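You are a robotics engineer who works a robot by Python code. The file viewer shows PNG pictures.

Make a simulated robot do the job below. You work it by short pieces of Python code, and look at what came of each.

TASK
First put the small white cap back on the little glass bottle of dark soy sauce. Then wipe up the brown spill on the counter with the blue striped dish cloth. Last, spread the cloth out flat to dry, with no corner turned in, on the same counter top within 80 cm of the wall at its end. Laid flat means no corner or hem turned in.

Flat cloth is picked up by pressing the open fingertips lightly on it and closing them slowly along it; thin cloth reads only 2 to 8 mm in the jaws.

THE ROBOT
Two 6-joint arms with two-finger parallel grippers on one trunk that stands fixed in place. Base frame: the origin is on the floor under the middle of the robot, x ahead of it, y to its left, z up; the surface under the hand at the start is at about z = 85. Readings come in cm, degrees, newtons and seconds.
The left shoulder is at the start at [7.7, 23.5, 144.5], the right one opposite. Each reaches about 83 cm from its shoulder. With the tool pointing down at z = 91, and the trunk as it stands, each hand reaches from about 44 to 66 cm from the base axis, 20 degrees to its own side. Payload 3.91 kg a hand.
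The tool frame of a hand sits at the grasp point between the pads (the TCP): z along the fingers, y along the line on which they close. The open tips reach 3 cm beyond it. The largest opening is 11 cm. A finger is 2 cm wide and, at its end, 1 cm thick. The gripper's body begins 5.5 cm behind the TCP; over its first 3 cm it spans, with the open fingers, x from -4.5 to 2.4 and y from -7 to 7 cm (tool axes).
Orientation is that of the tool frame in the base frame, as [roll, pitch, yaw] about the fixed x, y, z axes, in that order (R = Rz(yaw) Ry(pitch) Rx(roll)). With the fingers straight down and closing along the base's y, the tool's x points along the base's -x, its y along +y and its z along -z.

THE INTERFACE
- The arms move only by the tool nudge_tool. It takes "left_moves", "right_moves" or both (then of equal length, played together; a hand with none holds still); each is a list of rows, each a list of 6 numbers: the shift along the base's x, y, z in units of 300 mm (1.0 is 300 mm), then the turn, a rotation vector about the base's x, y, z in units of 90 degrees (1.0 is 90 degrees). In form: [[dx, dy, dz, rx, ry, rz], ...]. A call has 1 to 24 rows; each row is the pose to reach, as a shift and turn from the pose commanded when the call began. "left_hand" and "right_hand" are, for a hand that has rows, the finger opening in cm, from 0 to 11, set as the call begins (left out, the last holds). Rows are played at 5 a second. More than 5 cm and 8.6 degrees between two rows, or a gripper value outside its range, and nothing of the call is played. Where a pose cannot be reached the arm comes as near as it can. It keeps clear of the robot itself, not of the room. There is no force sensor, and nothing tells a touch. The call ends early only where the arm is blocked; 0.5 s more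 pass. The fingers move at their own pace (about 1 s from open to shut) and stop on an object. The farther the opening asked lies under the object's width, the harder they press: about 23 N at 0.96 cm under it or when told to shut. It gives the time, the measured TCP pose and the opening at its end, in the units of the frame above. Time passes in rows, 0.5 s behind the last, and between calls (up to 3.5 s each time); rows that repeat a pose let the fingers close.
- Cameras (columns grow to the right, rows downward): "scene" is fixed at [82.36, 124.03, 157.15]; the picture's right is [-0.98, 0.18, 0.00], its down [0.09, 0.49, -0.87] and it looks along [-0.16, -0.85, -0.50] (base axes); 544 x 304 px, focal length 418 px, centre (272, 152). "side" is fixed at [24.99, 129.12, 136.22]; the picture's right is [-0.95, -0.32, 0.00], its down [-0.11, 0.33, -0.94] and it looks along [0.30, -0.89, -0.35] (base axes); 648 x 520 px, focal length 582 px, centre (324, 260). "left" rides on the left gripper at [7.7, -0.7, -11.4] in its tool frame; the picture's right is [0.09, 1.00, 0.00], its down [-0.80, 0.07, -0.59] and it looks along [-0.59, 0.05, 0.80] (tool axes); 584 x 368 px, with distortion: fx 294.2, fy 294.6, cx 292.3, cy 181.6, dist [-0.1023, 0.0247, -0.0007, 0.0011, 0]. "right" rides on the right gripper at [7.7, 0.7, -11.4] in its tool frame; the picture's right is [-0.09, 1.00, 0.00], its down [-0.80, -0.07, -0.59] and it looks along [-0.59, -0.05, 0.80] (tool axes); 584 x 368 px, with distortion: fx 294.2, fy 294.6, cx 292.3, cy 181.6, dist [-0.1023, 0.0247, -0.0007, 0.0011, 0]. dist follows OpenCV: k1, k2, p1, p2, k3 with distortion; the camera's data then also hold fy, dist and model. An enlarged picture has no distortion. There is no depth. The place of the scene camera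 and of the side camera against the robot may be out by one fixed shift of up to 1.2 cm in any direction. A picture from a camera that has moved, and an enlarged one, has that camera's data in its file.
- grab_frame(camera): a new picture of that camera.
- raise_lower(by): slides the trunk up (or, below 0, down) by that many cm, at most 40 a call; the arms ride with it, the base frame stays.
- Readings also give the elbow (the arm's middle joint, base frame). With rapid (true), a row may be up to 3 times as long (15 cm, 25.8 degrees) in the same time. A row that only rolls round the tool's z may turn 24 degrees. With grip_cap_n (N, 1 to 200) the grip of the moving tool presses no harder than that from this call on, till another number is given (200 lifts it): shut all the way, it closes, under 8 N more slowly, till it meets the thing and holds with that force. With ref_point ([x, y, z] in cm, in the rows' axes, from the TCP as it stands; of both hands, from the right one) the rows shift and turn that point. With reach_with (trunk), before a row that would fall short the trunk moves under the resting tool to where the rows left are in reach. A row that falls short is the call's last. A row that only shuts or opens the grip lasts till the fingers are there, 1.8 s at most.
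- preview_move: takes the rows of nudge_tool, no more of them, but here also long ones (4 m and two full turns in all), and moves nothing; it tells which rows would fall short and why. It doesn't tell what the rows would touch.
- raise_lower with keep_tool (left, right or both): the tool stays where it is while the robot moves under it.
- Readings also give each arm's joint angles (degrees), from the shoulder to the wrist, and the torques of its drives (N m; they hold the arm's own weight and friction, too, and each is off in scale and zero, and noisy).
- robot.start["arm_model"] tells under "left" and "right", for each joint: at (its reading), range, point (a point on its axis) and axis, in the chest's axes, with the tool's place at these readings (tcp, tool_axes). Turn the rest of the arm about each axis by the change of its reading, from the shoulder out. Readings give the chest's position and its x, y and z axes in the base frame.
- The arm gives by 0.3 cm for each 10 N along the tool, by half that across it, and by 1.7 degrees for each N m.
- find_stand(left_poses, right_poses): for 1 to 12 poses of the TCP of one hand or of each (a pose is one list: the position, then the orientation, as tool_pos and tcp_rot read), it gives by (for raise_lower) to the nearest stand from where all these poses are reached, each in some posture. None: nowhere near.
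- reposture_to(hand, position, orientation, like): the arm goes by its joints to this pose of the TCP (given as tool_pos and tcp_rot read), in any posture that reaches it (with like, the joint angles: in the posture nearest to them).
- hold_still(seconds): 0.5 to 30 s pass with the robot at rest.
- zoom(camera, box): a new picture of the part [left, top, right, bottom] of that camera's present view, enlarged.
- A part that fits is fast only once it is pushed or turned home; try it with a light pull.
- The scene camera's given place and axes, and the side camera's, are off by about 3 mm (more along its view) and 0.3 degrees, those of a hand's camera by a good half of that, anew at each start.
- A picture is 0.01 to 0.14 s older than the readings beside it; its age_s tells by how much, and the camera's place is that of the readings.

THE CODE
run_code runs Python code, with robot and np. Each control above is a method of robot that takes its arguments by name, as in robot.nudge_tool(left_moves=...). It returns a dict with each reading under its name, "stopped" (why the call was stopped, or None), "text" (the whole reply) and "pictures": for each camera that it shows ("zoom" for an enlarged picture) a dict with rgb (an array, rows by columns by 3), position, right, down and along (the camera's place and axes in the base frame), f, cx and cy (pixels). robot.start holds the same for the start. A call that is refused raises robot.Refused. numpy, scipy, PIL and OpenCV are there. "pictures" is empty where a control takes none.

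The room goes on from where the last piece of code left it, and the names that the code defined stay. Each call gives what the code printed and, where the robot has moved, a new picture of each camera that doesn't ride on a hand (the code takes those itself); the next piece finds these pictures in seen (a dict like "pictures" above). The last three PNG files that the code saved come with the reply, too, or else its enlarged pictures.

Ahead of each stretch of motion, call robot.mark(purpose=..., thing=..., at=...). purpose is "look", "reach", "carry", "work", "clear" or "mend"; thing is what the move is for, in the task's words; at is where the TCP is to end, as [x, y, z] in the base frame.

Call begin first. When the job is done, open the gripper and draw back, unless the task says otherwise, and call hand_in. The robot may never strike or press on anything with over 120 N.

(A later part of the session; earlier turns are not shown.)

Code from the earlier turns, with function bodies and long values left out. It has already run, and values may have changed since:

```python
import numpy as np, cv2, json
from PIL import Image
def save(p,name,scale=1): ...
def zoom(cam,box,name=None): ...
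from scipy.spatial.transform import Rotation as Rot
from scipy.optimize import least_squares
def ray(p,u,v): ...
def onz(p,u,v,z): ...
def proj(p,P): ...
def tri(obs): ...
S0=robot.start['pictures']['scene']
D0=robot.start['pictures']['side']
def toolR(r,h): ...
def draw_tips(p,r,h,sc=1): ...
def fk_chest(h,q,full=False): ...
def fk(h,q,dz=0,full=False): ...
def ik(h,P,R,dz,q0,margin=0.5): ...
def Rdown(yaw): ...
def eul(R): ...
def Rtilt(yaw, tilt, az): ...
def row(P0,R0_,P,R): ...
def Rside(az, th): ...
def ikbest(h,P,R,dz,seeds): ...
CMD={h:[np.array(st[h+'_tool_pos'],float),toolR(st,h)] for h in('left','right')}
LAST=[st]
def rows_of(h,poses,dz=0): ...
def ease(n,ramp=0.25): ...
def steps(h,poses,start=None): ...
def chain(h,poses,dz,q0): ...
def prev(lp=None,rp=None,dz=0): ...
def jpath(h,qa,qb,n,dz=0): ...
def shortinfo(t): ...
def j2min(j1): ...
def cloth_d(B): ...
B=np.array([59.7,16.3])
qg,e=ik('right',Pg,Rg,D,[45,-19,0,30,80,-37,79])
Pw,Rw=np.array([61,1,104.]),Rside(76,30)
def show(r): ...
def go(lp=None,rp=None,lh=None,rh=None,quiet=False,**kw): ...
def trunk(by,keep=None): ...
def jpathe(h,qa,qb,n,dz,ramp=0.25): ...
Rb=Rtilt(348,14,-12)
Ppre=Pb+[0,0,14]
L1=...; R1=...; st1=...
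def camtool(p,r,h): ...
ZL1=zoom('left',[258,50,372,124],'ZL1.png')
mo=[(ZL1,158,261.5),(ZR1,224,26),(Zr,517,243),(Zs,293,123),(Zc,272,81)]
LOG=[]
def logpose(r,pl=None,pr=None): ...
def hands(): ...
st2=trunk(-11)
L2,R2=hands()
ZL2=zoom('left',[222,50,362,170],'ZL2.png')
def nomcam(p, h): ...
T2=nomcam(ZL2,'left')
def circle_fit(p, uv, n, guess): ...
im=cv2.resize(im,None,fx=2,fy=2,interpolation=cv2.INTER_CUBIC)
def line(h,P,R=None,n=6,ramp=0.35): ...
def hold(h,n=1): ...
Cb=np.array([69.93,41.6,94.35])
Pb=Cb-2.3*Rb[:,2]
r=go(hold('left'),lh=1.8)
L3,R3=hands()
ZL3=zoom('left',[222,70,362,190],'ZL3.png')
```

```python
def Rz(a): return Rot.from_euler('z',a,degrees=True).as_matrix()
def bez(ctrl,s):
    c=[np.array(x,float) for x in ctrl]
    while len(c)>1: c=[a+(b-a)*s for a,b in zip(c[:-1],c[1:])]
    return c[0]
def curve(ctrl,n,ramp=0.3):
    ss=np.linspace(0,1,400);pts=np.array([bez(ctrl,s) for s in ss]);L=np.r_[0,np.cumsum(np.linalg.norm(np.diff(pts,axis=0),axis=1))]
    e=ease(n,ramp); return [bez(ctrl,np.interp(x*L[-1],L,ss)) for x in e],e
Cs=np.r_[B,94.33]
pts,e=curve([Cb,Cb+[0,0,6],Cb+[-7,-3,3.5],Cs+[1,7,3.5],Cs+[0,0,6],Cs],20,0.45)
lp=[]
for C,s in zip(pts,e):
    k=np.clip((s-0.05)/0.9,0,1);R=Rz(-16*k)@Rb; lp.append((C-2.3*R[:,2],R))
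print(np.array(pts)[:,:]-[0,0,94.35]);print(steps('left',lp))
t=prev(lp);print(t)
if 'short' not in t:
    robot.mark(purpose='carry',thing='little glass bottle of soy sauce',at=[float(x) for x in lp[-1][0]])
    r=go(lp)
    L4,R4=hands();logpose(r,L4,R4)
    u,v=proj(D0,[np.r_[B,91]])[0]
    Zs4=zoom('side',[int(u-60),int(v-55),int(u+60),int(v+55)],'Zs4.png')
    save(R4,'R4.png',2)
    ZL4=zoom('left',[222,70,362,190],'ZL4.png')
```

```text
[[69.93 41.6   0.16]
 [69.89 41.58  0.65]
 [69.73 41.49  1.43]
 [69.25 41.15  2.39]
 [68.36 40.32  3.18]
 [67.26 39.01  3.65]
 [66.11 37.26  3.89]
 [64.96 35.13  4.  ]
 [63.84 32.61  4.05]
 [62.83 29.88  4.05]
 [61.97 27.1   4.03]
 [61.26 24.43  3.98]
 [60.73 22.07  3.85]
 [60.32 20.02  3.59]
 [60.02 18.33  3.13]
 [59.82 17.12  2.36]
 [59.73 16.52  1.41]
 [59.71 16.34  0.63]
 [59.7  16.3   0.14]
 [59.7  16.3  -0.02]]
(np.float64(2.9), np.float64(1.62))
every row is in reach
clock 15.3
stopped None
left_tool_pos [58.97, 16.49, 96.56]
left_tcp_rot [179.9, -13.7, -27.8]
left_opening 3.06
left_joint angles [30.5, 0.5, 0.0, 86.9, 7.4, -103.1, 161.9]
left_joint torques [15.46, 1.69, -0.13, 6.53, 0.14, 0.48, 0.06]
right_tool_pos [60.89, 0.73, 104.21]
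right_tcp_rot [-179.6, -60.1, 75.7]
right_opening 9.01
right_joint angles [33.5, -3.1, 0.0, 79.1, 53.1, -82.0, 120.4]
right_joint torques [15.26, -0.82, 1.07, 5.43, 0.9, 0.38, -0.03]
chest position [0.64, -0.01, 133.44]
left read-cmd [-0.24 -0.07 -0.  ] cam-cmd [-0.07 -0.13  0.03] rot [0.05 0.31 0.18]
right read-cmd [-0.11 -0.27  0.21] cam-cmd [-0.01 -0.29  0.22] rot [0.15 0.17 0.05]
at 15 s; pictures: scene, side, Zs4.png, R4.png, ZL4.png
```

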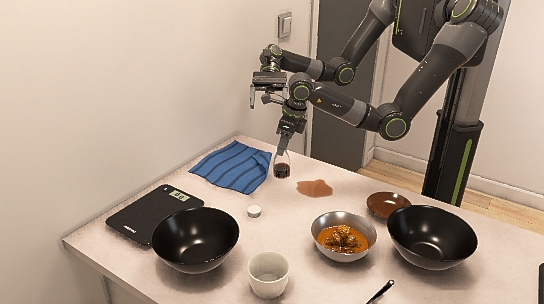

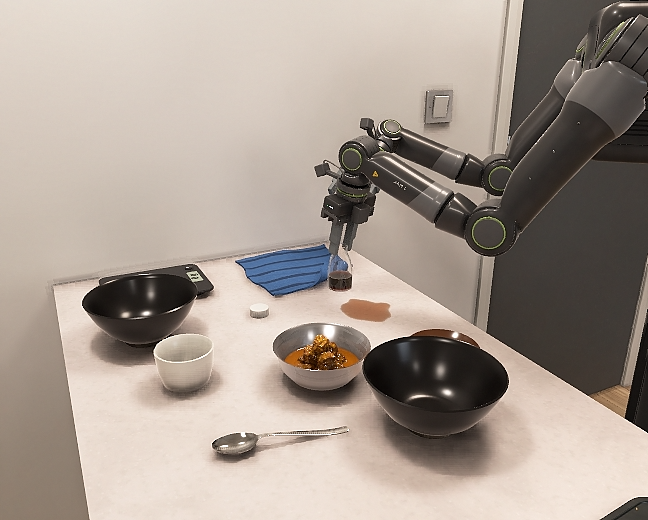

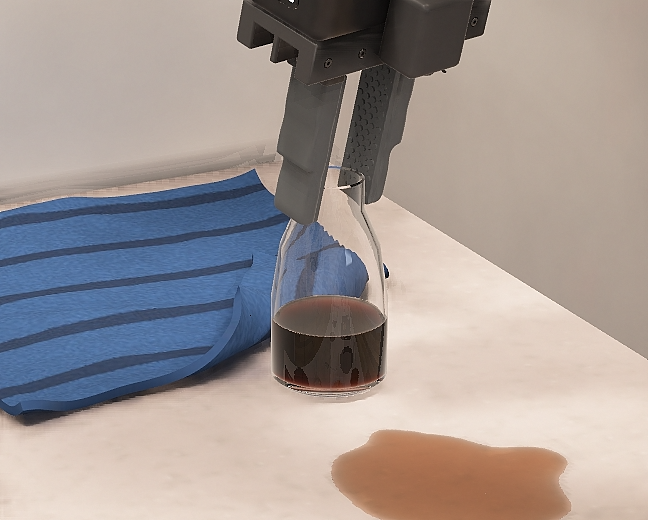

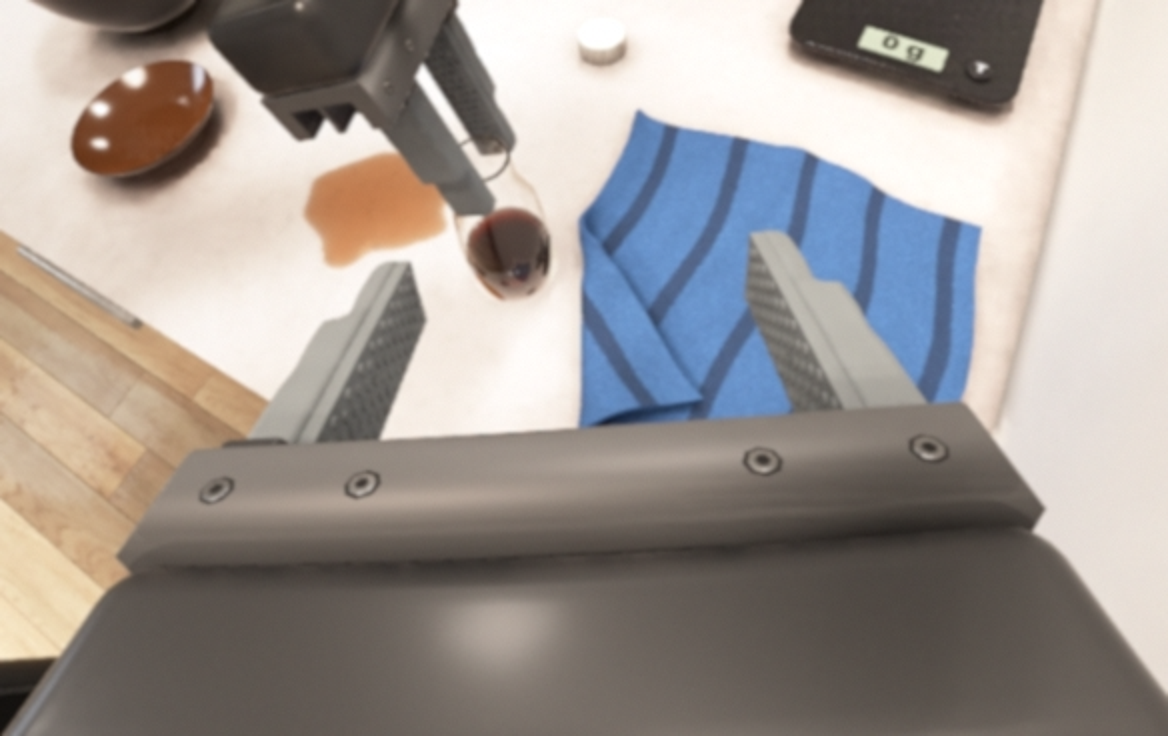

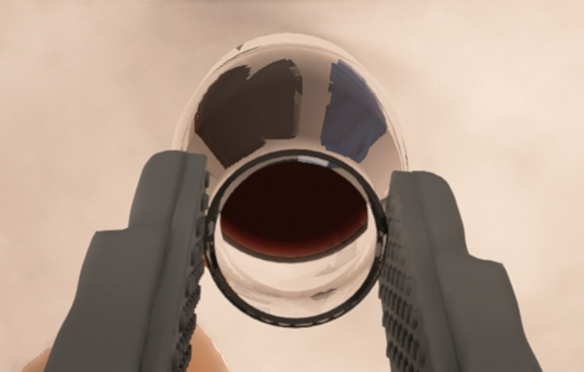

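```python
Bset=CMD['left'][0]+2.3*CMD['left'][1][:,2]
Pc=np.array([70.9,33.9,88.4]); Rc=Rdown(342)
P0,Ra=CMD['left']; Pe=Pc+[0,0,14.7]
print(ik('left',Pc,Rc,-24,[60,20,0,30,20,-90,160]))
pts,e=curve([P0,P0+[-1,0,7],P0+[2,4,7],Pe],14,0.4)
rv=Rot.from_matrix(Rc@Ra.T).as_rotvec()
lp=[(p,Rot.from_rotvec(rv*np.clip((s-0.2)/0.8,0,1)).as_matrix()@Ra) for p,s in zip(pts,e)]
print(np.c_[np.array(pts),chain('left',lp,-11,LAST[0]['left_joint angles'])].round(1),steps('left',lp))
t=prev(lp);print(t)
if 'short' not in t:
    robot.mark(purpose='clear',thing='little glass bottle of soy sauce',at=[float(x) for x in P0])
    r=go(hold('left'),lh=5.8,quiet=True);print(r['left_opening'])
    robot.mark(purpose='reach',thing='small white cap',at=[float(x) for x in Pc])
    r=go(lp)
    L5,R5=hands();logpose(r,L5,R5)
    u,v=proj(L5,[[70.8,33.9,86.8]])[0]
    ZL5=zoom('left',[int(u-50),int(v-32),int(u+50),int(v+32)],'ZL5.png')
    u,v=proj(R5,[np.r_[B,90]])[0]
    ZR5=zoom('right',[int(u-70),int(v-60),int(u+70),int(v+60)],'ZR5.png')
    print(proj(ZL5,[[70.8,33.9,86.8]]))
```

```text
(array([ 66.54,  20.43,   0.  ,  18.83,  16.71, -87.06, 155.27]), np.float64(2.032705619817488e-13))
[[  59.2   16.6   96.8   31.4    0.7    0.    85.1    7.7 -102.2  161.9    0. ]
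 [  59.1   16.6   97.6   31.8    0.9    0.    86.2    7.9 -103.6  162.1    0. ]
 [  59.    16.8   98.9   32.5    1.4    0.    87.7    8.6 -105.8  162.6    0. ]
 [  59.3   17.4  100.6   33.9    2.8    0.    88.9   10.2 -108.3  163.3    0. ]
 [  60.2   19.   102.1   36.6    5.7    0.    87.1   12.9 -110.1  164.5    0. ]
 [  61.8   21.3  102.9   39.8    9.3    0.    82.1   15.5 -110.3  165.3    0. ]
 [  63.5   23.7  103.2   43.1   12.4    0.    75.6   17.4 -109.2  165.1    0. ]
 [  65.3   26.2  103.3   46.6   15.     0.    67.9   18.5 -107.4  164.2    0. ]
 [  67.    28.5  103.3   50.5   17.2    0.    58.8   18.8 -104.8  162.7    0. ]
 [  68.4   30.5  103.2   54.4   18.7    0.    49.8   18.6 -101.8  160.9    0. ]
 [  69.5   32.   103.2   58.2   19.7    0.    41.1   18.1  -98.6  159.3    0. ]
 [  70.3   33.   103.1   61.7   20.4    0.    33.    17.6  -95.3  157.7    0. ]
 [  70.7   33.7  103.1   64.5   20.8    0.    26.6   17.1  -92.5  156.6    0. ]
 [  70.9   33.9  103.1   65.7   20.9    0.    24.    17.   -91.3  156.1    0. ]] (np.float64(2.98), np.float64(2.55))
every row is in reach
5.78
clock 20.2
stopped None
left_tool_pos [70.66, 33.91, 102.99]
left_tcp_rot [179.9, 0.2, -18.2]
left_opening 5.78
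left_joint angles [62.1, 21.2, 0.0, 32.4, 17.5, -95.8, 157.4]
left_joint torques [20.95, 7.29, -0.23, 6.39, -0.01, -0.05, 0.13]
right_tool_pos [60.8, 0.8, 104.16]
right_tcp_rot [-179.5, -60.0, 75.6]
right_opening 9.01
right_joint angles [33.4, -3.2, 0.0, 79.4, 53.0, -82.1, 120.4]
right_joint torques [15.45, -0.43, 1.02, 5.38, 0.88, 0.4, -0.05]
chest position [0.67, 0.16, 133.32]
left read-cmd [-0.24  0.01 -0.11] cam-cmd [ 0.05 -0.15  0.03] rot [-0.03  0.22 -0.2 ]
right read-cmd [-0.2  -0.2   0.16] cam-cmd [-0.22 -0.23  0.19] rot [0.06 0.24 0.03]
[[296.06 193.02]]
at 20 s; pictures: scene, side, ZL5.png, ZR5.png
```

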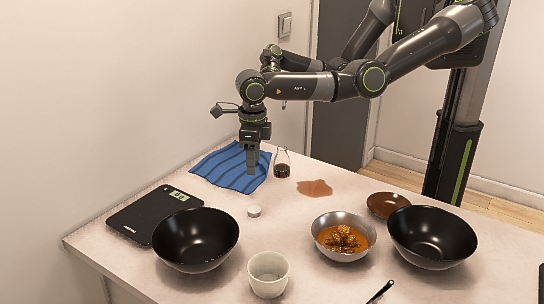

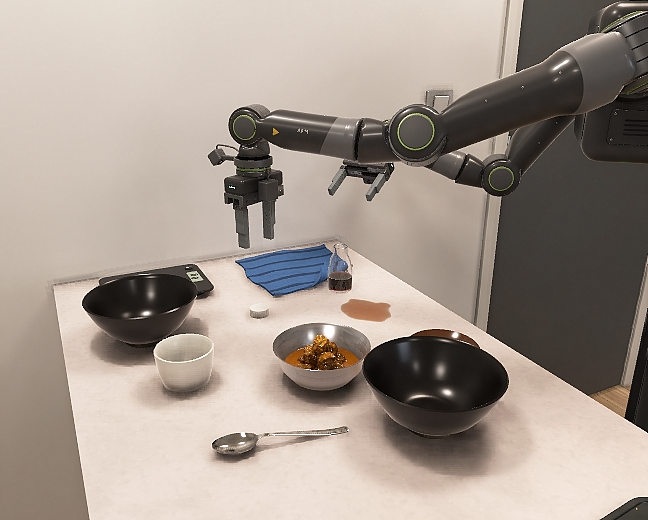

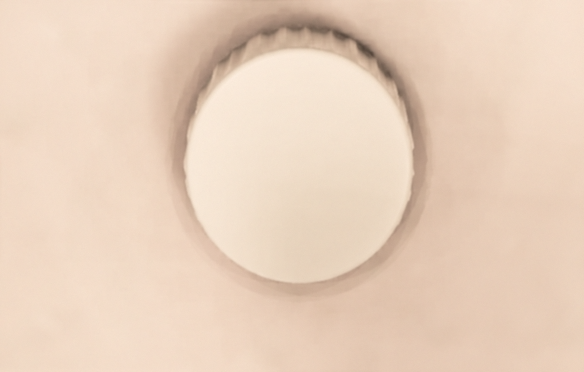

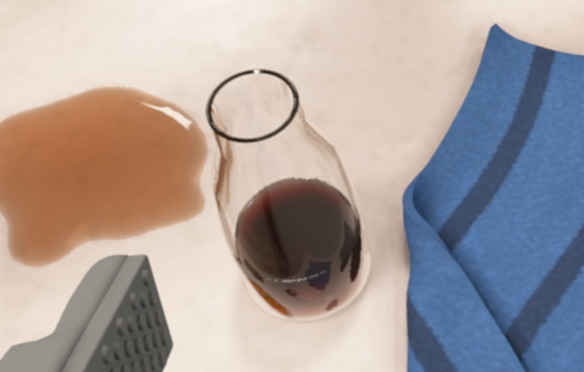

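```python
def circ(p,uv,z):
    P=np.array([onz(p,u,v,z) for u,v in uv])[:,:2]
    s=least_squares(lambda x:np.linalg.norm(P-x[:2],axis=1)-x[2],np.r_[P.mean(0),1.5]);return s.x
capuv=[(187,168),(413,163),(302,48),(299,283)]
print('base',circ(ZL5,capuv,86.8)); print('tool',circ(nomcam(ZL5,'left'),capuv,103.1-86.8))
print('ZL1',circ(ZL1,[(386,140),(537,122),(460,50),(450,212)],86.8))
print('ZL2',circ(ZL2,[(483,108),(553,27),(545,169),(500,57),(500,150)],86.8))
print('mouth R5',onz(ZR5,253,105.5,95.0), Bset)
r=trunk(-13)
L6,R6=hands();logpose(r,L6,R6)
ZL6=zoom('left',[222,60,362,180],'ZL6.png')
u,v=proj(D0,[[70.8,33.9,88]])[0]
Zs6=zoom('side',[int(u-45),int(v-36),int(u+45),int(v+36)],'Zs6.png')
```

```text
base [71.14 33.76  1.86]
tool [ 0.28 -0.02  1.85]
ZL1 [70.9  33.84  1.86]
ZL2 [70.93 33.95  1.85]
mouth R5 [59.24 16.06 95.  ] [59.7  16.3  94.33]
clock 22.3
stopped None
left_tool_pos [70.67, 33.91, 90.16]
left_tcp_rot [179.9, 0.1, -18.1]
left_opening 5.78
left_joint angles [62.4, 21.3, 0.0, 32.0, 17.5, -95.7, 157.4]
left_joint torques [21.55, 6.58, -0.12, 6.02, -0.02, 0.13, -0.02]
right_tool_pos [60.91, 0.75, 91.39]
right_tcp_rot [-179.7, -60.0, 75.7]
right_opening 9.01
right_joint angles [33.5, -3.2, 0.0, 79.4, 53.0, -82.1, 120.5]
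right_joint torques [15.04, -1.2, 1.22, 5.1, 0.85, 0.49, -0.07]
chest position [0.59, 0.13, 120.4]
left read-cmd [-0.23  0.01  0.06] cam-cmd [-0.21 -0.04  0.13] rot [-0.06  0.13 -0.1 ]
right read-cmd [-0.09 -0.25  0.39] cam-cmd [-0.03 -0.22  0.23] rot [ 0.04  0.15 -0.04]
at 22 s; pictures: scene, side, ZL6.png, Zs6.png
```

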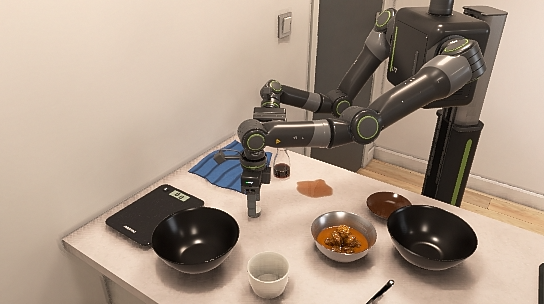

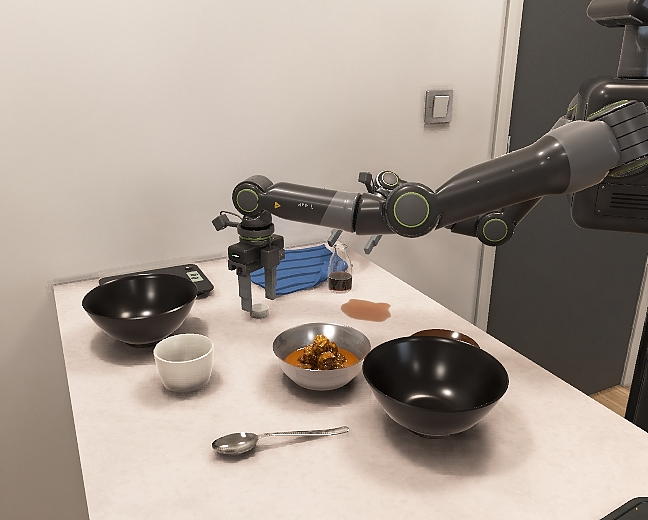

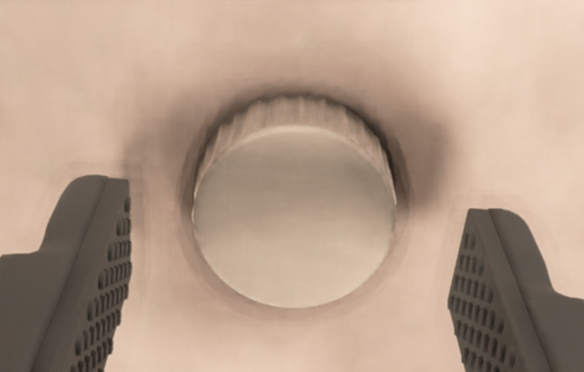

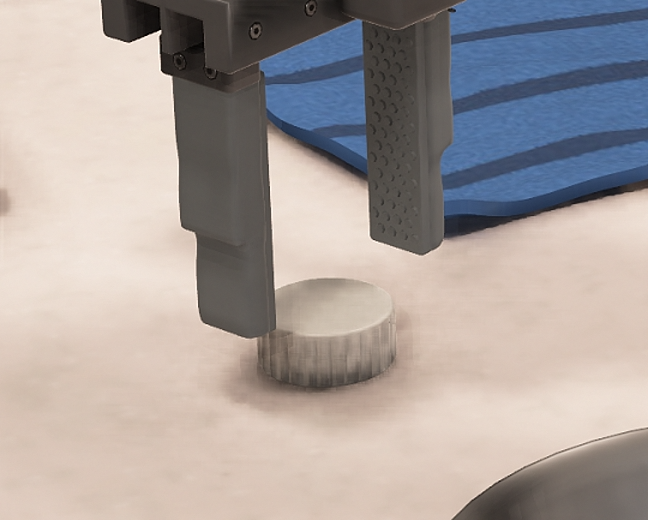

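```python
def edge_pts(p,c,ab,n=48,w=8,sign=0,angs=None,blur=1.0):
    g=cv2.GaussianBlur(p['rgb'].astype(np.float32).mean(2),(0,0),blur); out=[]
    from scipy.ndimage import map_coordinates
    for a in (np.linspace(0,2*np.pi,n,endpoint=False) if angs is None else np.radians(angs)):
        q=np.array([c[0]+ab[0]*np.cos(a),c[1]+ab[1]*np.sin(a)]); d=np.array([np.cos(a)/ab[0],np.sin(a)/ab[1]]); d/=np.linalg.norm(d)
        t=np.arange(-w,w+.01,.25); v=map_coordinates(g,[q[1]+t*d[1],q[0]+t*d[0]],order=1); gr=np.gradient(v)
        i=np.argmax(np.abs(gr) if sign==0 else sign*gr); out.append(q+t[i]*d)
    return np.array(out)
e5=edge_pts(ZL5,(300,165.5),(113,117.5),sign=-1); e6=edge_pts(ZL6,(294,216.5),(101.5,91),sign=-1,w=6)
T5=nomcam(ZL5,'left');T6=nomcam(ZL6,'left')
for zt in(3.1,3.3,3.5,3.7,3.9):
    print(zt,circ(T5,e5,zt+13).round(3),circ(T6,e6,zt).round(3))
print(proj(T6,[[1,-2.89,3],[-1,-2.89,3],[1,2.89,3],[-1,2.89,3]]))
im=Zs6['rgb'].astype(np.uint8).copy()
rr=dict(left_tool_pos=CMD['left'][0],left_tcp_rot=eul(CMD['left'][1]),left_opening=5.78)
im=draw_tips(Zs6,rr,'left')
im2=ZL6['rgb'].astype(np.uint8).copy()
for q in e6: cv2.circle(im2,(int(q[0]),int(q[1])),1,(255,0,0),-1)
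Image.fromarray(cv2.resize(im,None,fx=2,fy=2)).save('a.png');Image.fromarray(im2).save('b.png')
```

```text
3.1 [ 0.35 -0.04  1.85] [ 0.49 -0.03  1.81]
3.3 [ 0.3  -0.03  1.87] [ 0.39 -0.02  1.83]
3.5 [ 0.24 -0.03  1.88] [ 0.29 -0.01  1.86]
3.7 [ 0.19 -0.02  1.89] [ 0.19 -0.01  1.88]
3.9 [ 0.14 -0.02  1.91] [0.09 0.   1.91]
[[131.61 183.82]
 [133.69 283.7 ]
 [461.64 210.77]
 [440.55 306.97]]
at 22 s; pictures: a.png, b.png
```

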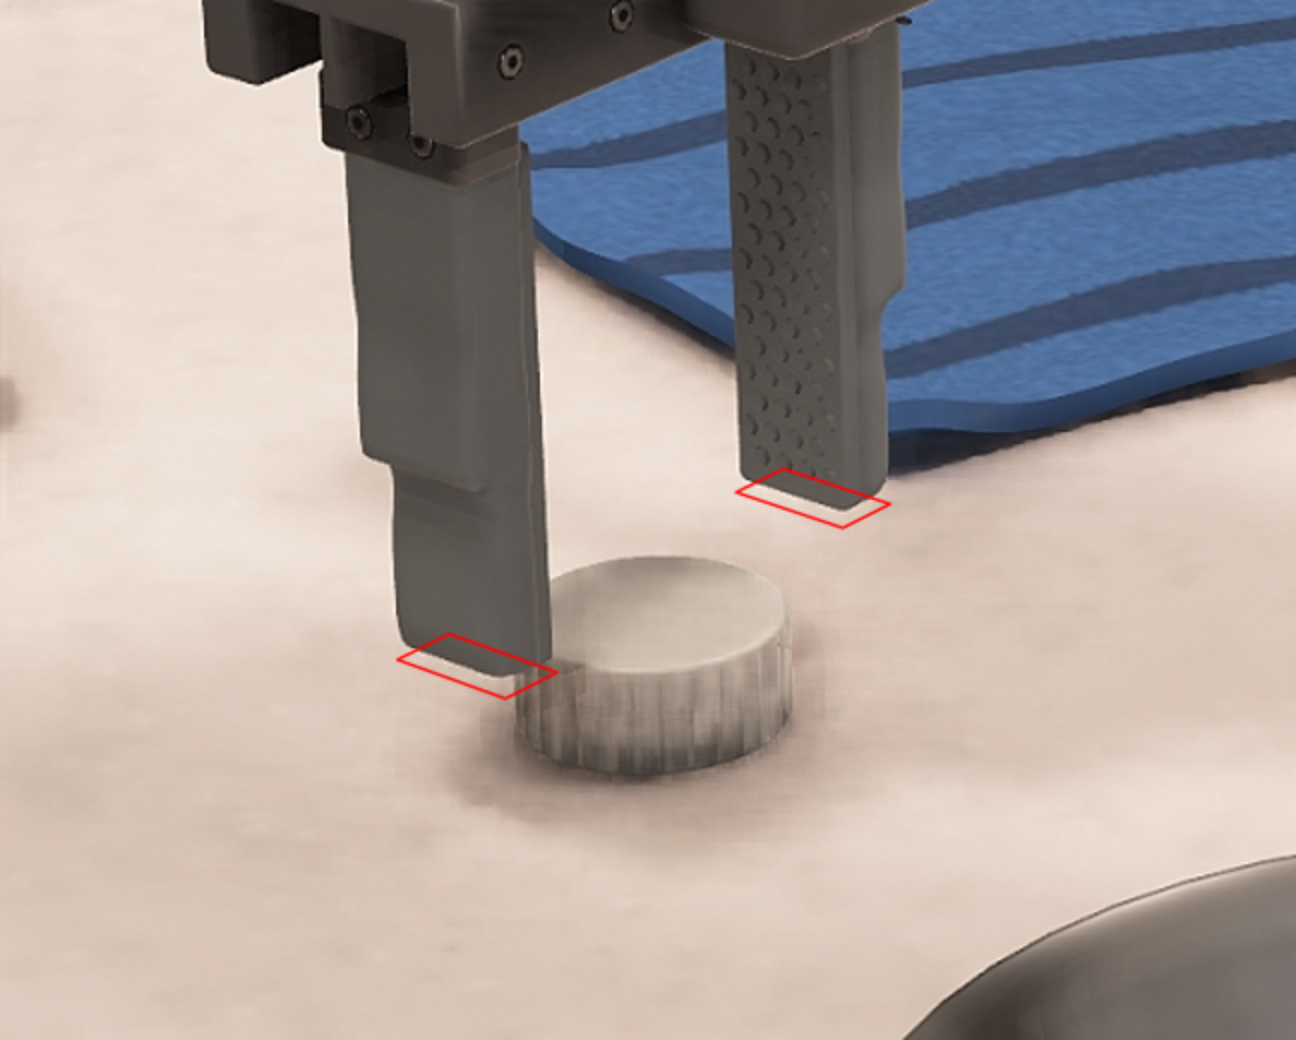

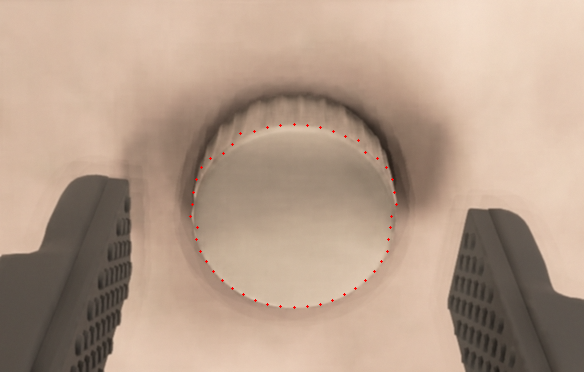

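```python
Pc=CMD['left'][0]+Rc@np.array([0.11,-0.02,2.0])
robot.mark(purpose='reach',thing='small white cap',at=[float(x) for x in Pc])
r=go(line('left',Pc,Rc,4),quiet=True);print(r['left_tool_pos'],r['left_joint torques'])
r=go(hold('left'),lh=2.4)
L7,R7=hands();logpose(r,L7,R7)
ZL7=zoom('left',[222,60,362,180],'ZL7.png')
u,v=proj(D0,[[70.8,33.9,88]])[0]
Zs7=zoom('side',[int(u-45),int(v-36),int(u+45),int(v+36)],'Zs7.png')
if 3.3<r['left_opening']<4.0:
    robot.mark(purpose='carry',thing='small white cap',at=[float(B[0]),float(B[1]),97.0])
    r=trunk(13)
    L8,R8=hands();logpose(r,L8,R8)
    ZL8=zoom('left',[222,60,362,180],'ZL8.png')
    u,v=proj(D0,[CMD['left'][0]-[0,0,2]])[0]
    Zs8=zoom('side',[int(u-45),int(v-36),int(u+45),int(v+36)],'Zs8.png')
    u,v=proj(S0,[CMD['left'][0]-[0,0,2]])[0]
    Zc8=zoom('scene',[int(u-45),int(v-25),int(u+45),int(v+25)],'Zc8.png')
```

```text
[70.89, 33.9, 88.09] [20.39, 7.62, -0.52, 6.24, 0.06, -0.04, 0.07]
clock 24.5
stopped None
left_tool_pos [70.93, 33.91, 88.14]
left_tcp_rot [179.9, 0.2, -18.2]
left_opening 3.63
left_joint angles [63.3, 20.7, 0.0, 26.1, 17.1, -90.9, 156.3]
left_joint torques [20.74, 7.65, -0.18, 6.12, -0.02, 0.04, 0.04]
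right_tool_pos [60.81, 0.93, 91.34]
right_tcp_rot [-179.6, -60.0, 75.6]
right_opening 9.01
right_joint angles [33.5, -3.2, 0.0, 79.3, 53.0, -82.1, 120.5]
right_joint torques [15.22, -0.77, 1.16, 5.41, 0.92, 0.41, 0.0]
chest position [0.63, 0.13, 120.4]
left read-cmd [-0.08  0.02  0.04] cam-cmd [-0.07  0.02  0.06] rot [-0.03  0.22 -0.2 ]
right read-cmd [-0.19 -0.07  0.34] cam-cmd [-0.13 -0.23  0.38] rot [ 0.05  0.19 -0.05]
clock 26.7
stopped None
left_tool_pos [70.89, 33.91, 100.93]
left_tcp_rot [179.9, 0.3, -18.2]
left_opening 3.63
left_joint angles [63.3, 20.6, 0.0, 26.0, 17.1, -90.8, 156.3]
left_joint torques [21.12, 7.53, 0.04, 6.09, -0.02, -0.03, 0.09]
right_tool_pos [60.91, 0.77, 104.1]
right_tcp_rot [-179.5, -60.0, 75.5]
right_opening 9.01
right_joint angles [33.4, -3.2, 0.0, 79.3, 53.0, -82.0, 120.4]
right_joint torques [15.66, -0.11, 1.07, 5.71, 0.83, 0.29, 0.01]
chest position [0.79, 0.11, 133.45]
left read-cmd [-0.12  0.02 -0.17] cam-cmd [ 0.01 -0.2  -0.1 ] rot [-0.    0.32 -0.2 ]
right read-cmd [-0.09 -0.23  0.1 ] cam-cmd [-0.07 -0.15  0.17] rot [ 0.06  0.24 -0.07]
at 27 s; pictures: scene, side, ZL8.png, Zs8.png, Zc8.png
```

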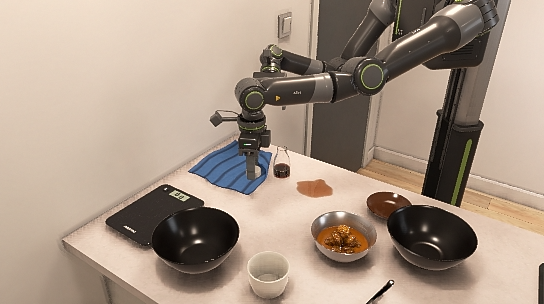

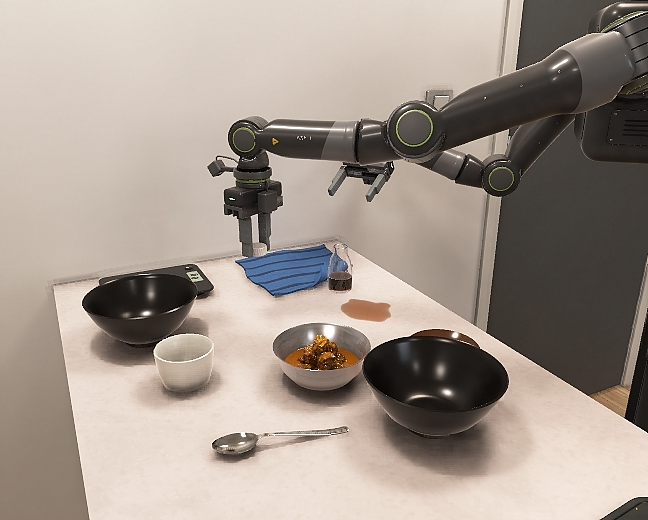

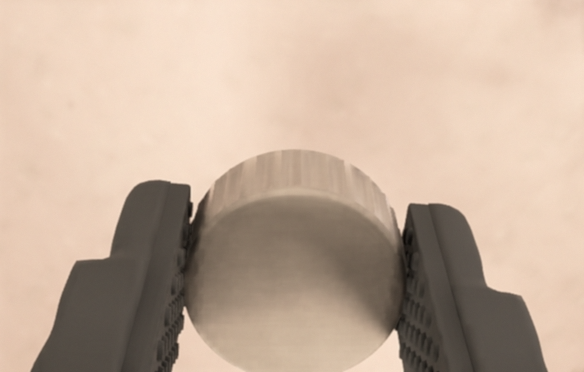

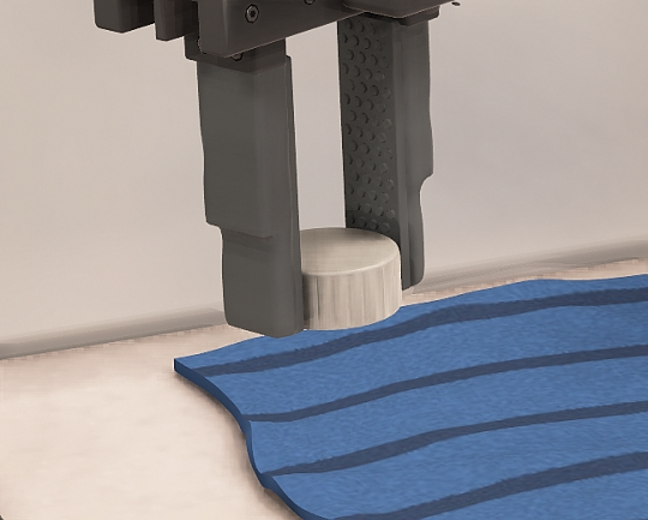

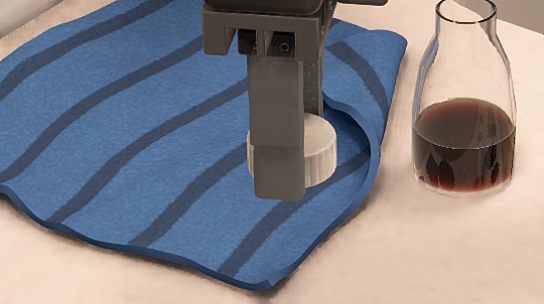

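```python
def cmdcam(p,h,pose=None):
    # camera with nominal mount placed at the commanded pose
    P,R=pose or CMD[h]; q=nomcam(p,h)
    q['position']=P+R@q['position']
    for k in('right','down','along'): q[k]=R@q[k]
    return q
def rim_fit(p,uv,z0,r=None,z=None):
    # horizontal circle through pixels; free z if r is given
    def f(x):
        zz=x[2] if z is None else z; rr=x[2] if z is not None else r
        P=np.array([onz(p,u,v,zz) for u,v in uv])[:,:2]; return np.linalg.norm(P-x[:2],axis=1)-rr
    c=onz(p,*np.mean(uv,0),z0)
    s=least_squares(f,np.r_[c[:2],z0 if z is None else 1.5],loss='soft_l1',f_scale=0.02); return s.x.round(3),round(float(np.std(s.fun)),3)
PoseR5=(np.array([61,1,104.]),Rw)
u,v=proj(R8,[np.r_[B,95]])[0]
ZR8=zoom('right',[int(u-50),int(v-32),int(u+50),int(v+32)],'ZR8.png')
Cr5=cmdcam(ZR5,'right',PoseR5)
for z in(94.3,94.6,94.9): print(z,onz(Cr5,253,105.5,z))
# mouth as it was set down, from the left hand's picture
R4c=Rz(-16)@Rb; Pose4=(Cs-2.3*R4c[:,2],R4c); Cl4=cmdcam(ZL4,'left',Pose4)
e4=edge_pts(ZL4,(296,238.5),(91,89.5),sign=1,w=4,angs=list(range(30,151,10))+list(range(210,331,10)))
print('left',rim_fit(Cl4,e4,94.8,r=1.55),[rim_fit(Cl4,e4,94.8,z=z) for z in(94.5,94.7,94.9)])
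Cl2=cmdcam(ZL2,'left',(Ppre-[0,0,11],Rb));e2=edge_pts(ZL2,(284,233),(77,77),sign=1,w=4)
Cl1=cmdcam(ZL1,'left',(Ppre,Rb));e1=edge_pts(ZL1,(158,261.5),(78,81.5),sign=1,w=4)
Cl3=cmdcam(ZL3,'left',(Pb,Rb));e3=edge_pts(ZL3,(296,238.5),(91,89.5),sign=1,w=4,angs=list(range(30,151,10))+list(range(210,331,10)))
for z in(94.3,94.5,94.7,94.9): print(z,rim_fit(Cl1,e1,z,z=z),rim_fit(Cl2,e2,z,z=z),rim_fit(Cl3,e3,z,z=z))
save(R6,'R6.png',2)
```

```text
94.3 [59.46 16.74 94.3 ]
94.6 [59.47 16.44 94.6 ]
94.9 [59.48 16.15 94.9 ]
left (array([59.75, 16.25, 94.9 ]), 0.003) [(array([59.64, 16.29,  1.59]), 0.003), (array([59.69, 16.27,  1.57]), 0.003), (array([59.75, 16.25,  1.55]), 0.003)]
94.3 (array([69.97, 41.58,  1.57]), 0.021) (array([69.96, 41.57,  1.58]), 0.005) (array([69.81, 41.57,  1.61]), 0.003)
94.5 (array([70.  , 41.58,  1.56]), 0.021) (array([70.  , 41.57,  1.56]), 0.005) (array([69.87, 41.57,  1.59]), 0.003)
94.7 (array([70.02, 41.57,  1.55]), 0.021) (array([70.04, 41.57,  1.54]), 0.005) (array([69.92, 41.57,  1.57]), 0.003)
94.9 (array([70.05, 41.57,  1.53]), 0.021) (array([70.08, 41.56,  1.53]), 0.005) (array([69.98, 41.56,  1.55]), 0.003)
at 27 s; pictures: ZR8.png, R6.png
```

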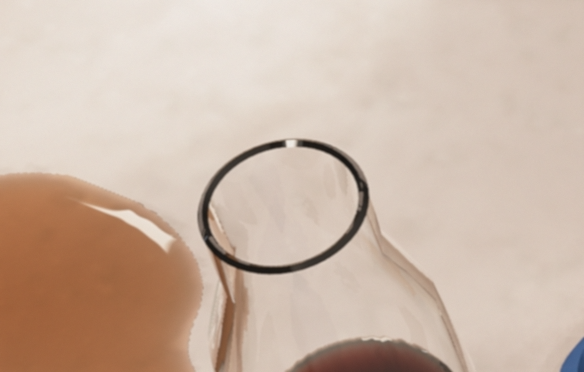

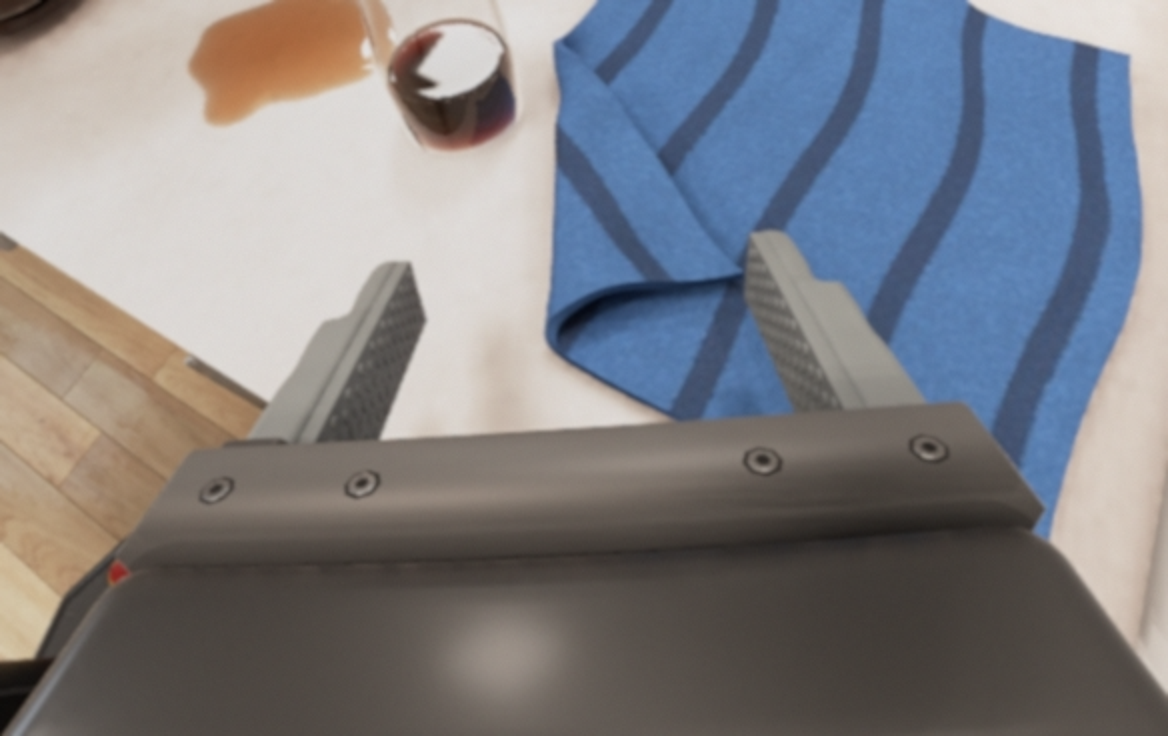

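```python
BR=np.array([59.47,16.45,88.15]); Rg=Rside(74,17.5); Pg=BR-1.5*Rg[:,2]
qg,e=ik('right',Pg,Rg,-11,qg);print(Pg,qg.round(1),e,j2min(qg[0]))
dh=np.array([np.cos(np.radians(74)),np.sin(np.radians(74)),0])
Rpg=Rside(76,19); Ppg=Pg-5.2*dh+[0.3,0,2.6]
qp,e=ik('right',Ppg,Rpg,-11,qg);print(Ppg,qp.round(1),e,j2min(qp[0]))
P0,Ra=CMD['right']
pts,e=curve([P0,P0+[-0.5,1.5,-8],Ppg-2*dh+[0,0,1.5],Ppg],14,0.4)
rv=Rot.from_matrix(Rpg@Ra.T).as_rotvec()
rp=[(p,Rot.from_rotvec(rv*s).as_matrix()@Ra) for p,s in zip(pts,e)]
c=chain('right',rp,-11,LAST[0]['right_joint angles']);print(np.c_[np.array(pts),c,[j2min(a) for a in c[:,0]]].round(1))
BL=np.array([59.72,16.26,94.8]); Rs0=Rdown(331)
Pl=BL+np.array([3.4,5.6,4.5])
lp=line('left',Pl,Rs0,14,0.4)
print(chain('left',lp[-1:],-11,LAST[0]['left_joint angles']))
lp2=[(BL+[0,0,3.9],Rs0),(BL+[0,0,1.6],Rs0)]+[(BL+[0,0,1.4],Rdown(y)) for y in (290,250,210,170,130,90,50,20)]
t=prev(lp+lp2,rp+[(Pg,Rg)]*len(lp2));print(t)
```

```text
[59.08 15.07 88.6 ] [ 41.2 -14.5   0.   23.9  80.3 -48.3  70.8] 1.320535988001803e-13 -16.12017063169528
[57.94 10.08 91.2 ] [ 30.3 -12.    0.   49.8  65.3 -59.7  88.7] 2.1739934685495603e-11 -13.22389012993898
[[ 61.    1.  103.8  34.2  -3.2   0.   76.5  53.3 -80.7 118.9   0.  -14.3]
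 [ 61.    1.1 103.3  33.8  -3.4   0.   75.8  53.6 -80.  118.    0.  -14.2]
 [ 60.9   1.4 102.5  33.3  -3.6   0.   74.7  54.  -78.8 116.5   0.  -14. ]
 [ 60.7   1.7 101.3  32.5  -4.1   0.   73.1  54.7 -77.2 114.4   0.  -13.8]
 [ 60.5   2.3  99.9  31.6  -4.8   0.   71.   55.5 -75.2 111.6   0.  -13.6]
 [ 60.1   3.1  98.2  30.6  -5.8   0.   68.5  56.6 -72.8 108.3   0.  -13.3]
 [ 59.6   4.2  96.6  29.8  -6.9   0.   65.8  57.7 -70.4 104.9   0.  -13.1]
 [ 59.1   5.4  95.2  29.1  -8.2   0.   63.   58.8 -68.  101.5   0.  -12.9]
 [ 58.6   6.7  93.9  28.7  -9.4   0.   60.   60.1 -65.7  98.1   0.  -12.8]
 [ 58.2   7.9  92.9  28.7 -10.5   0.   57.2  61.5 -63.7  95.1   0.  -12.8]
 [ 57.9   8.8  92.1  29.  -11.2   0.   54.5  62.8 -62.1  92.6   0.  -12.9]
 [ 57.9   9.5  91.6  29.5 -11.7   0.   52.2  64.  -60.8  90.6   0.  -13. ]
 [ 57.9   9.9  91.3  30.  -11.9   0.   50.4  65.  -60.   89.2   0.  -13.2]
 [ 57.9  10.1  91.2  30.3 -12.    0.   49.8  65.3 -59.7  88.7   0.  -13.2]]
[[  45.17    7.91    0.     65.22   10.34 -109.13  159.03    0.  ]]
left hand would fall short: row 21, 22, 23, 24 (row 21: joint 6 at its end (1 is at the shoulder); short by 0.2 cm and 147.0 degrees; another posture of the arm reaches the last pose; with reach_with the robot looks for a place from which the rows are in reach)
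at 27 s; pictures: scene, side
```

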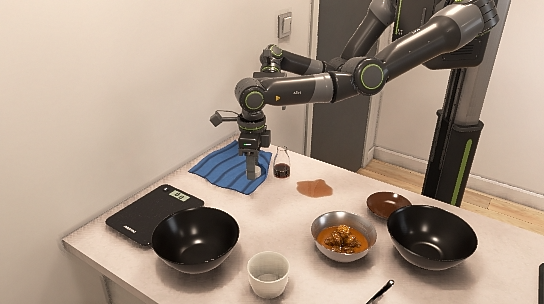

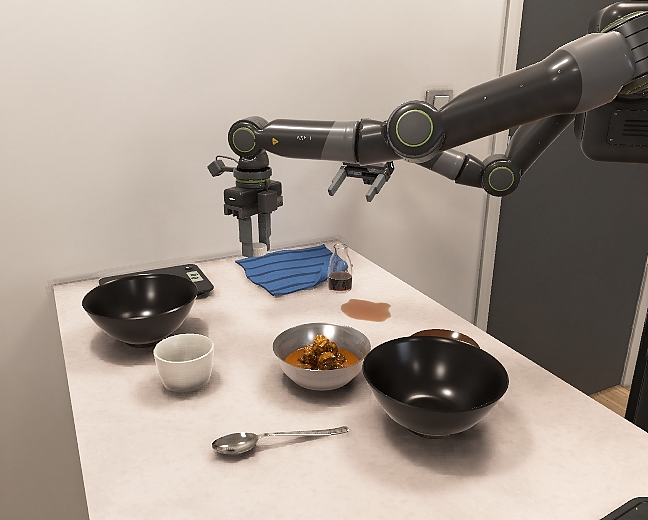

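```python
def rows_of(h,poses,dz=0):
    out=[];pv=np.zeros(3)
    for P,R in poses:
        rv=Rot.from_matrix(R@CMD[h][1].T).as_rotvec();n=np.linalg.norm(rv)
        if n>1e-6: rv=min([rv,rv*(1-2*np.pi/n),rv*(1+2*np.pi/n)],key=lambda x:np.linalg.norm(x-pv))
        elif np.linalg.norm(pv)>np.pi: rv=pv/np.linalg.norm(pv)*2*np.pi
        pv=rv
        out.append([float(x) for x in np.r_[(np.array(P)+[0,0,dz]-CMD[h][0])/30,rv/(np.pi/2)]])
    return out
lp2[-1]=(lp2[-1][0],Rdown(3))
t=prev(lp+lp2,rp+[(Pg,Rg)]*len(lp2));print(t)
if 'short' not in t:
    robot.mark(purpose='carry',thing='small white cap, to the bottle that the right hand comes to hold',at=[float(x) for x in Pl])
    r=go(lp,rp,rh=7.6)
    L9,R9=hands();logpose(r,L9,R9)
    u,v=proj(L9,[BL])[0]
    ZL9=zoom('left',[int(u-70),int(v-50),int(u+50),int(v+50)],'ZL9.png')
    ZR9=zoom('right',[192,0,392,190],'ZR9.png')
    u,v=proj(D0,[np.r_[B,92]])[0]
    Zs9=zoom('side',[int(u-60),int(v-50),int(u+60),int(v+50)],'Zs9.png')
```

```text
every row is in reach
clock 30.6
stopped None
left_tool_pos [62.89, 21.85, 99.14]
left_tcp_rot [179.9, 0.3, -29.1]
left_opening 3.63
left_joint angles [44.2, 7.9, 0.0, 67.8, 10.3, -110.8, 159.2]
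left_joint torques [17.4, 4.11, -0.08, 6.34, 0.1, 0.01, 0.04]
right_tool_pos [57.9, 9.87, 91.39]
right_tcp_rot [-179.4, -70.9, 75.3]
right_opening 7.56
right_joint angles [28.6, -12.3, 0.0, 53.5, 63.6, -60.8, 90.8]
right_joint torques [13.41, -3.76, 1.09, 5.65, 0.97, -0.04, -0.03]
chest position [0.56, 0.13, 133.43]
left read-cmd [-0.23 -0.01 -0.16] cam-cmd [ 0.01 -0.13 -0.04] rot [ 0.06  0.31 -0.1 ]
right read-cmd [-0.04 -0.21  0.19] cam-cmd [-0.07 -0.25  0.24] rot [-0.05  0.21 -0.13]
at 31 s; pictures: scene, side, ZL9.png, ZR9.png, Zs9.png
```

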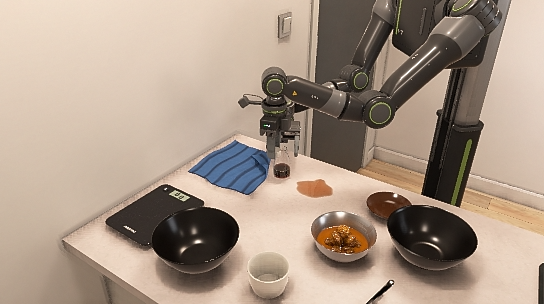

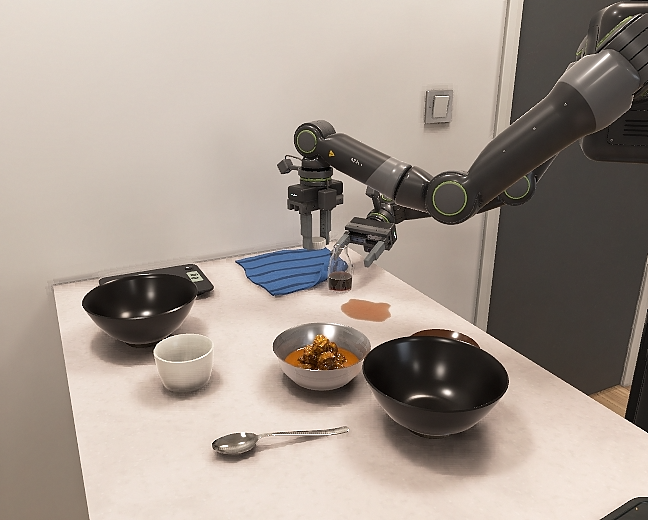

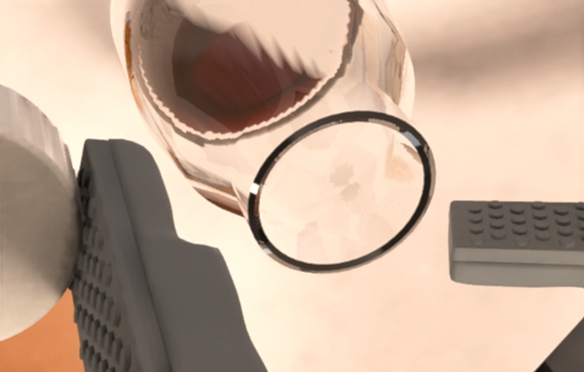

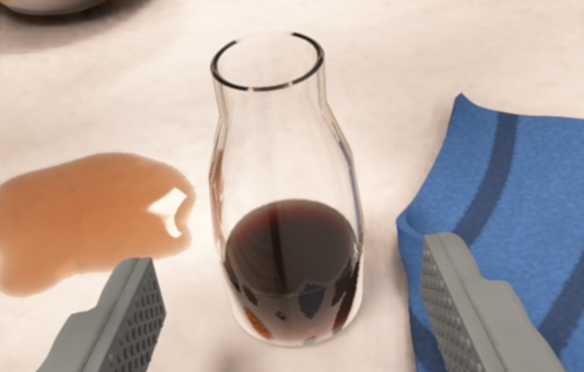

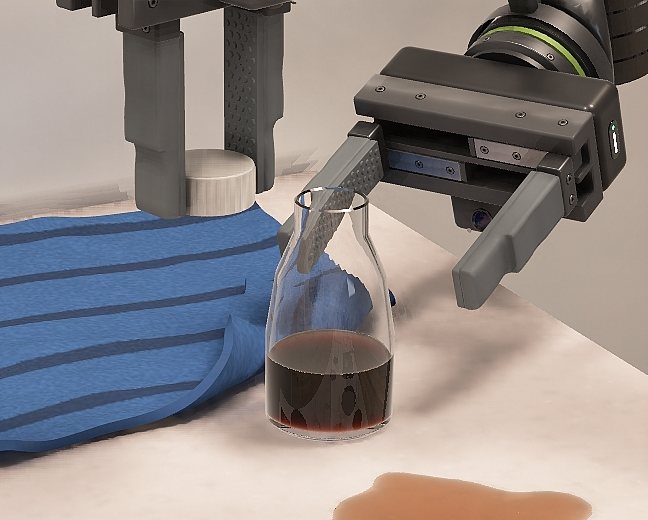

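```python
T=nomcam(ZR9,'right');print(proj(T,[[1,-3.78,3],[-1,-3.78,3],[1,3.78,3],[-1,3.78,3]]))
Cr9=cmdcam(ZR9,'right')
print(tri([(Cr9,267.5,60.5),(Cr5,253,105.5)]),[onz(Cr9,267.5,60.5,z) for z in(94.4,94.6)])
def ell_edge(p,pts,w=4,sign=1,n=60):
    (cx,cy),(a,b),ang=cv2.fitEllipse(np.array(pts,np.float32))
    from scipy.ndimage import map_coordinates
    g=cv2.GaussianBlur(p['rgb'].astype(np.float32).mean(2),(0,0),1.0);out=[];A=Rz(ang)[:2,:2]
    for t_ in np.linspace(0,2*np.pi,n,endpoint=False):
        q=np.array([cx,cy])+A@[a/2*np.cos(t_),b/2*np.sin(t_)];d=A@[np.cos(t_)/a,np.sin(t_)/b];d/=np.linalg.norm(d)
        t=np.arange(-w,w+.01,.25);gr=np.gradient(map_coordinates(g,[q[1]+t*d[1],q[0]+t*d[0]],order=1))
        out.append(q+t[np.argmax(sign*gr)]*d)
    return np.array(out)
Cl9=cmdcam(ZL9,'left')
e9=ell_edge(ZL9,[(248,212),(275,150),(365,111),(420,133),(436,180),(400,243),(318,272),(265,250)])
print('left',rim_fit(Cl9,e9,94.8,r=1.55),[rim_fit(Cl9,e9,94.8,z=z) for z in(94.6,94.8,95.0)])
```

```text
[[158.79 256.24]
 [173.89 315.17]
 [424.71 234.52]
 [421.14 296.41]]
(array([59.4, 16.5, 94.6]), [0.08, 0.08]) [array([59.42, 16.97, 94.4 ]), array([59.34, 16.58, 94.6 ])]
left (array([59.56, 16.15, 94.7 ]), 0.022) [(array([59.5 , 16.13,  1.56]), 0.022), (array([59.63, 16.16,  1.54]), 0.022), (array([59.76, 16.2 ,  1.52]), 0.022)]
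at 31 s; pictures: none, as the robot has not moved
```

```python
BR=np.array([59.52,16.47,88.15]); Pg=BR-1.5*Rg[:,2]
rp=line('right',Pg,Rg,7,0.4)
t=prev(rp=rp);print(t)
if 'short' not in t:
    robot.mark(purpose='reach',thing='little glass bottle of soy sauce (to hold it)',at=[float(x) for x in Pg])
    r=go(rp=rp,quiet=True)
    r=go(rp=hold('right'),rh=4.0)
    L10,R10=hands();logpose(r,L10,R10)
    u,v=proj(L9,[BL])[0]
    ZL10=zoom('left',[int(u-70),int(v-50),int(u+50),int(v+50)],'ZL10.png')
    ZR10=zoom('right',[172,0,412,200],'ZR10.png')
    u,v=proj(D0,[np.r_[B,92]])[0]
    Zs10=zoom('side',[int(u-60),int(v-50),int(u+60),int(v+50)],'Zs10.png')
```

```text
every row is in reach
clock 33.8
stopped None
left_tool_pos [62.87, 21.88, 99.15]
left_tcp_rot [179.9, 0.2, -29.1]
left_opening 3.63
left_joint angles [44.2, 7.9, 0.0, 67.9, 10.3, -110.8, 159.2]
left_joint torques [17.62, 3.66, 0.06, 6.14, -0.01, 0.09, 0.05]
right_tool_pos [58.86, 14.92, 88.71]
right_tcp_rot [-179.1, -72.5, 73.1]
right_opening 5.35
right_joint angles [37.5, -15.0, 0.0, 31.3, 75.3, -49.6, 76.0]
right_joint torques [15.04, -3.83, 1.03, 4.96, 0.84, -0.22, -0.04]
chest position [0.57, 0.16, 133.43]
left read-cmd [-0.25  0.02 -0.15] cam-cmd [-0.01 -0.1  -0.03] rot [ 0.01  0.22 -0.1 ]
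right read-cmd [-0.27 -0.17  0.11] cam-cmd [-0.13 -0.1   0.13] rot [ 0.08  0.26 -0.04]
at 34 s; pictures: scene, side, ZL10.png, ZR10.png, Zs10.png
```

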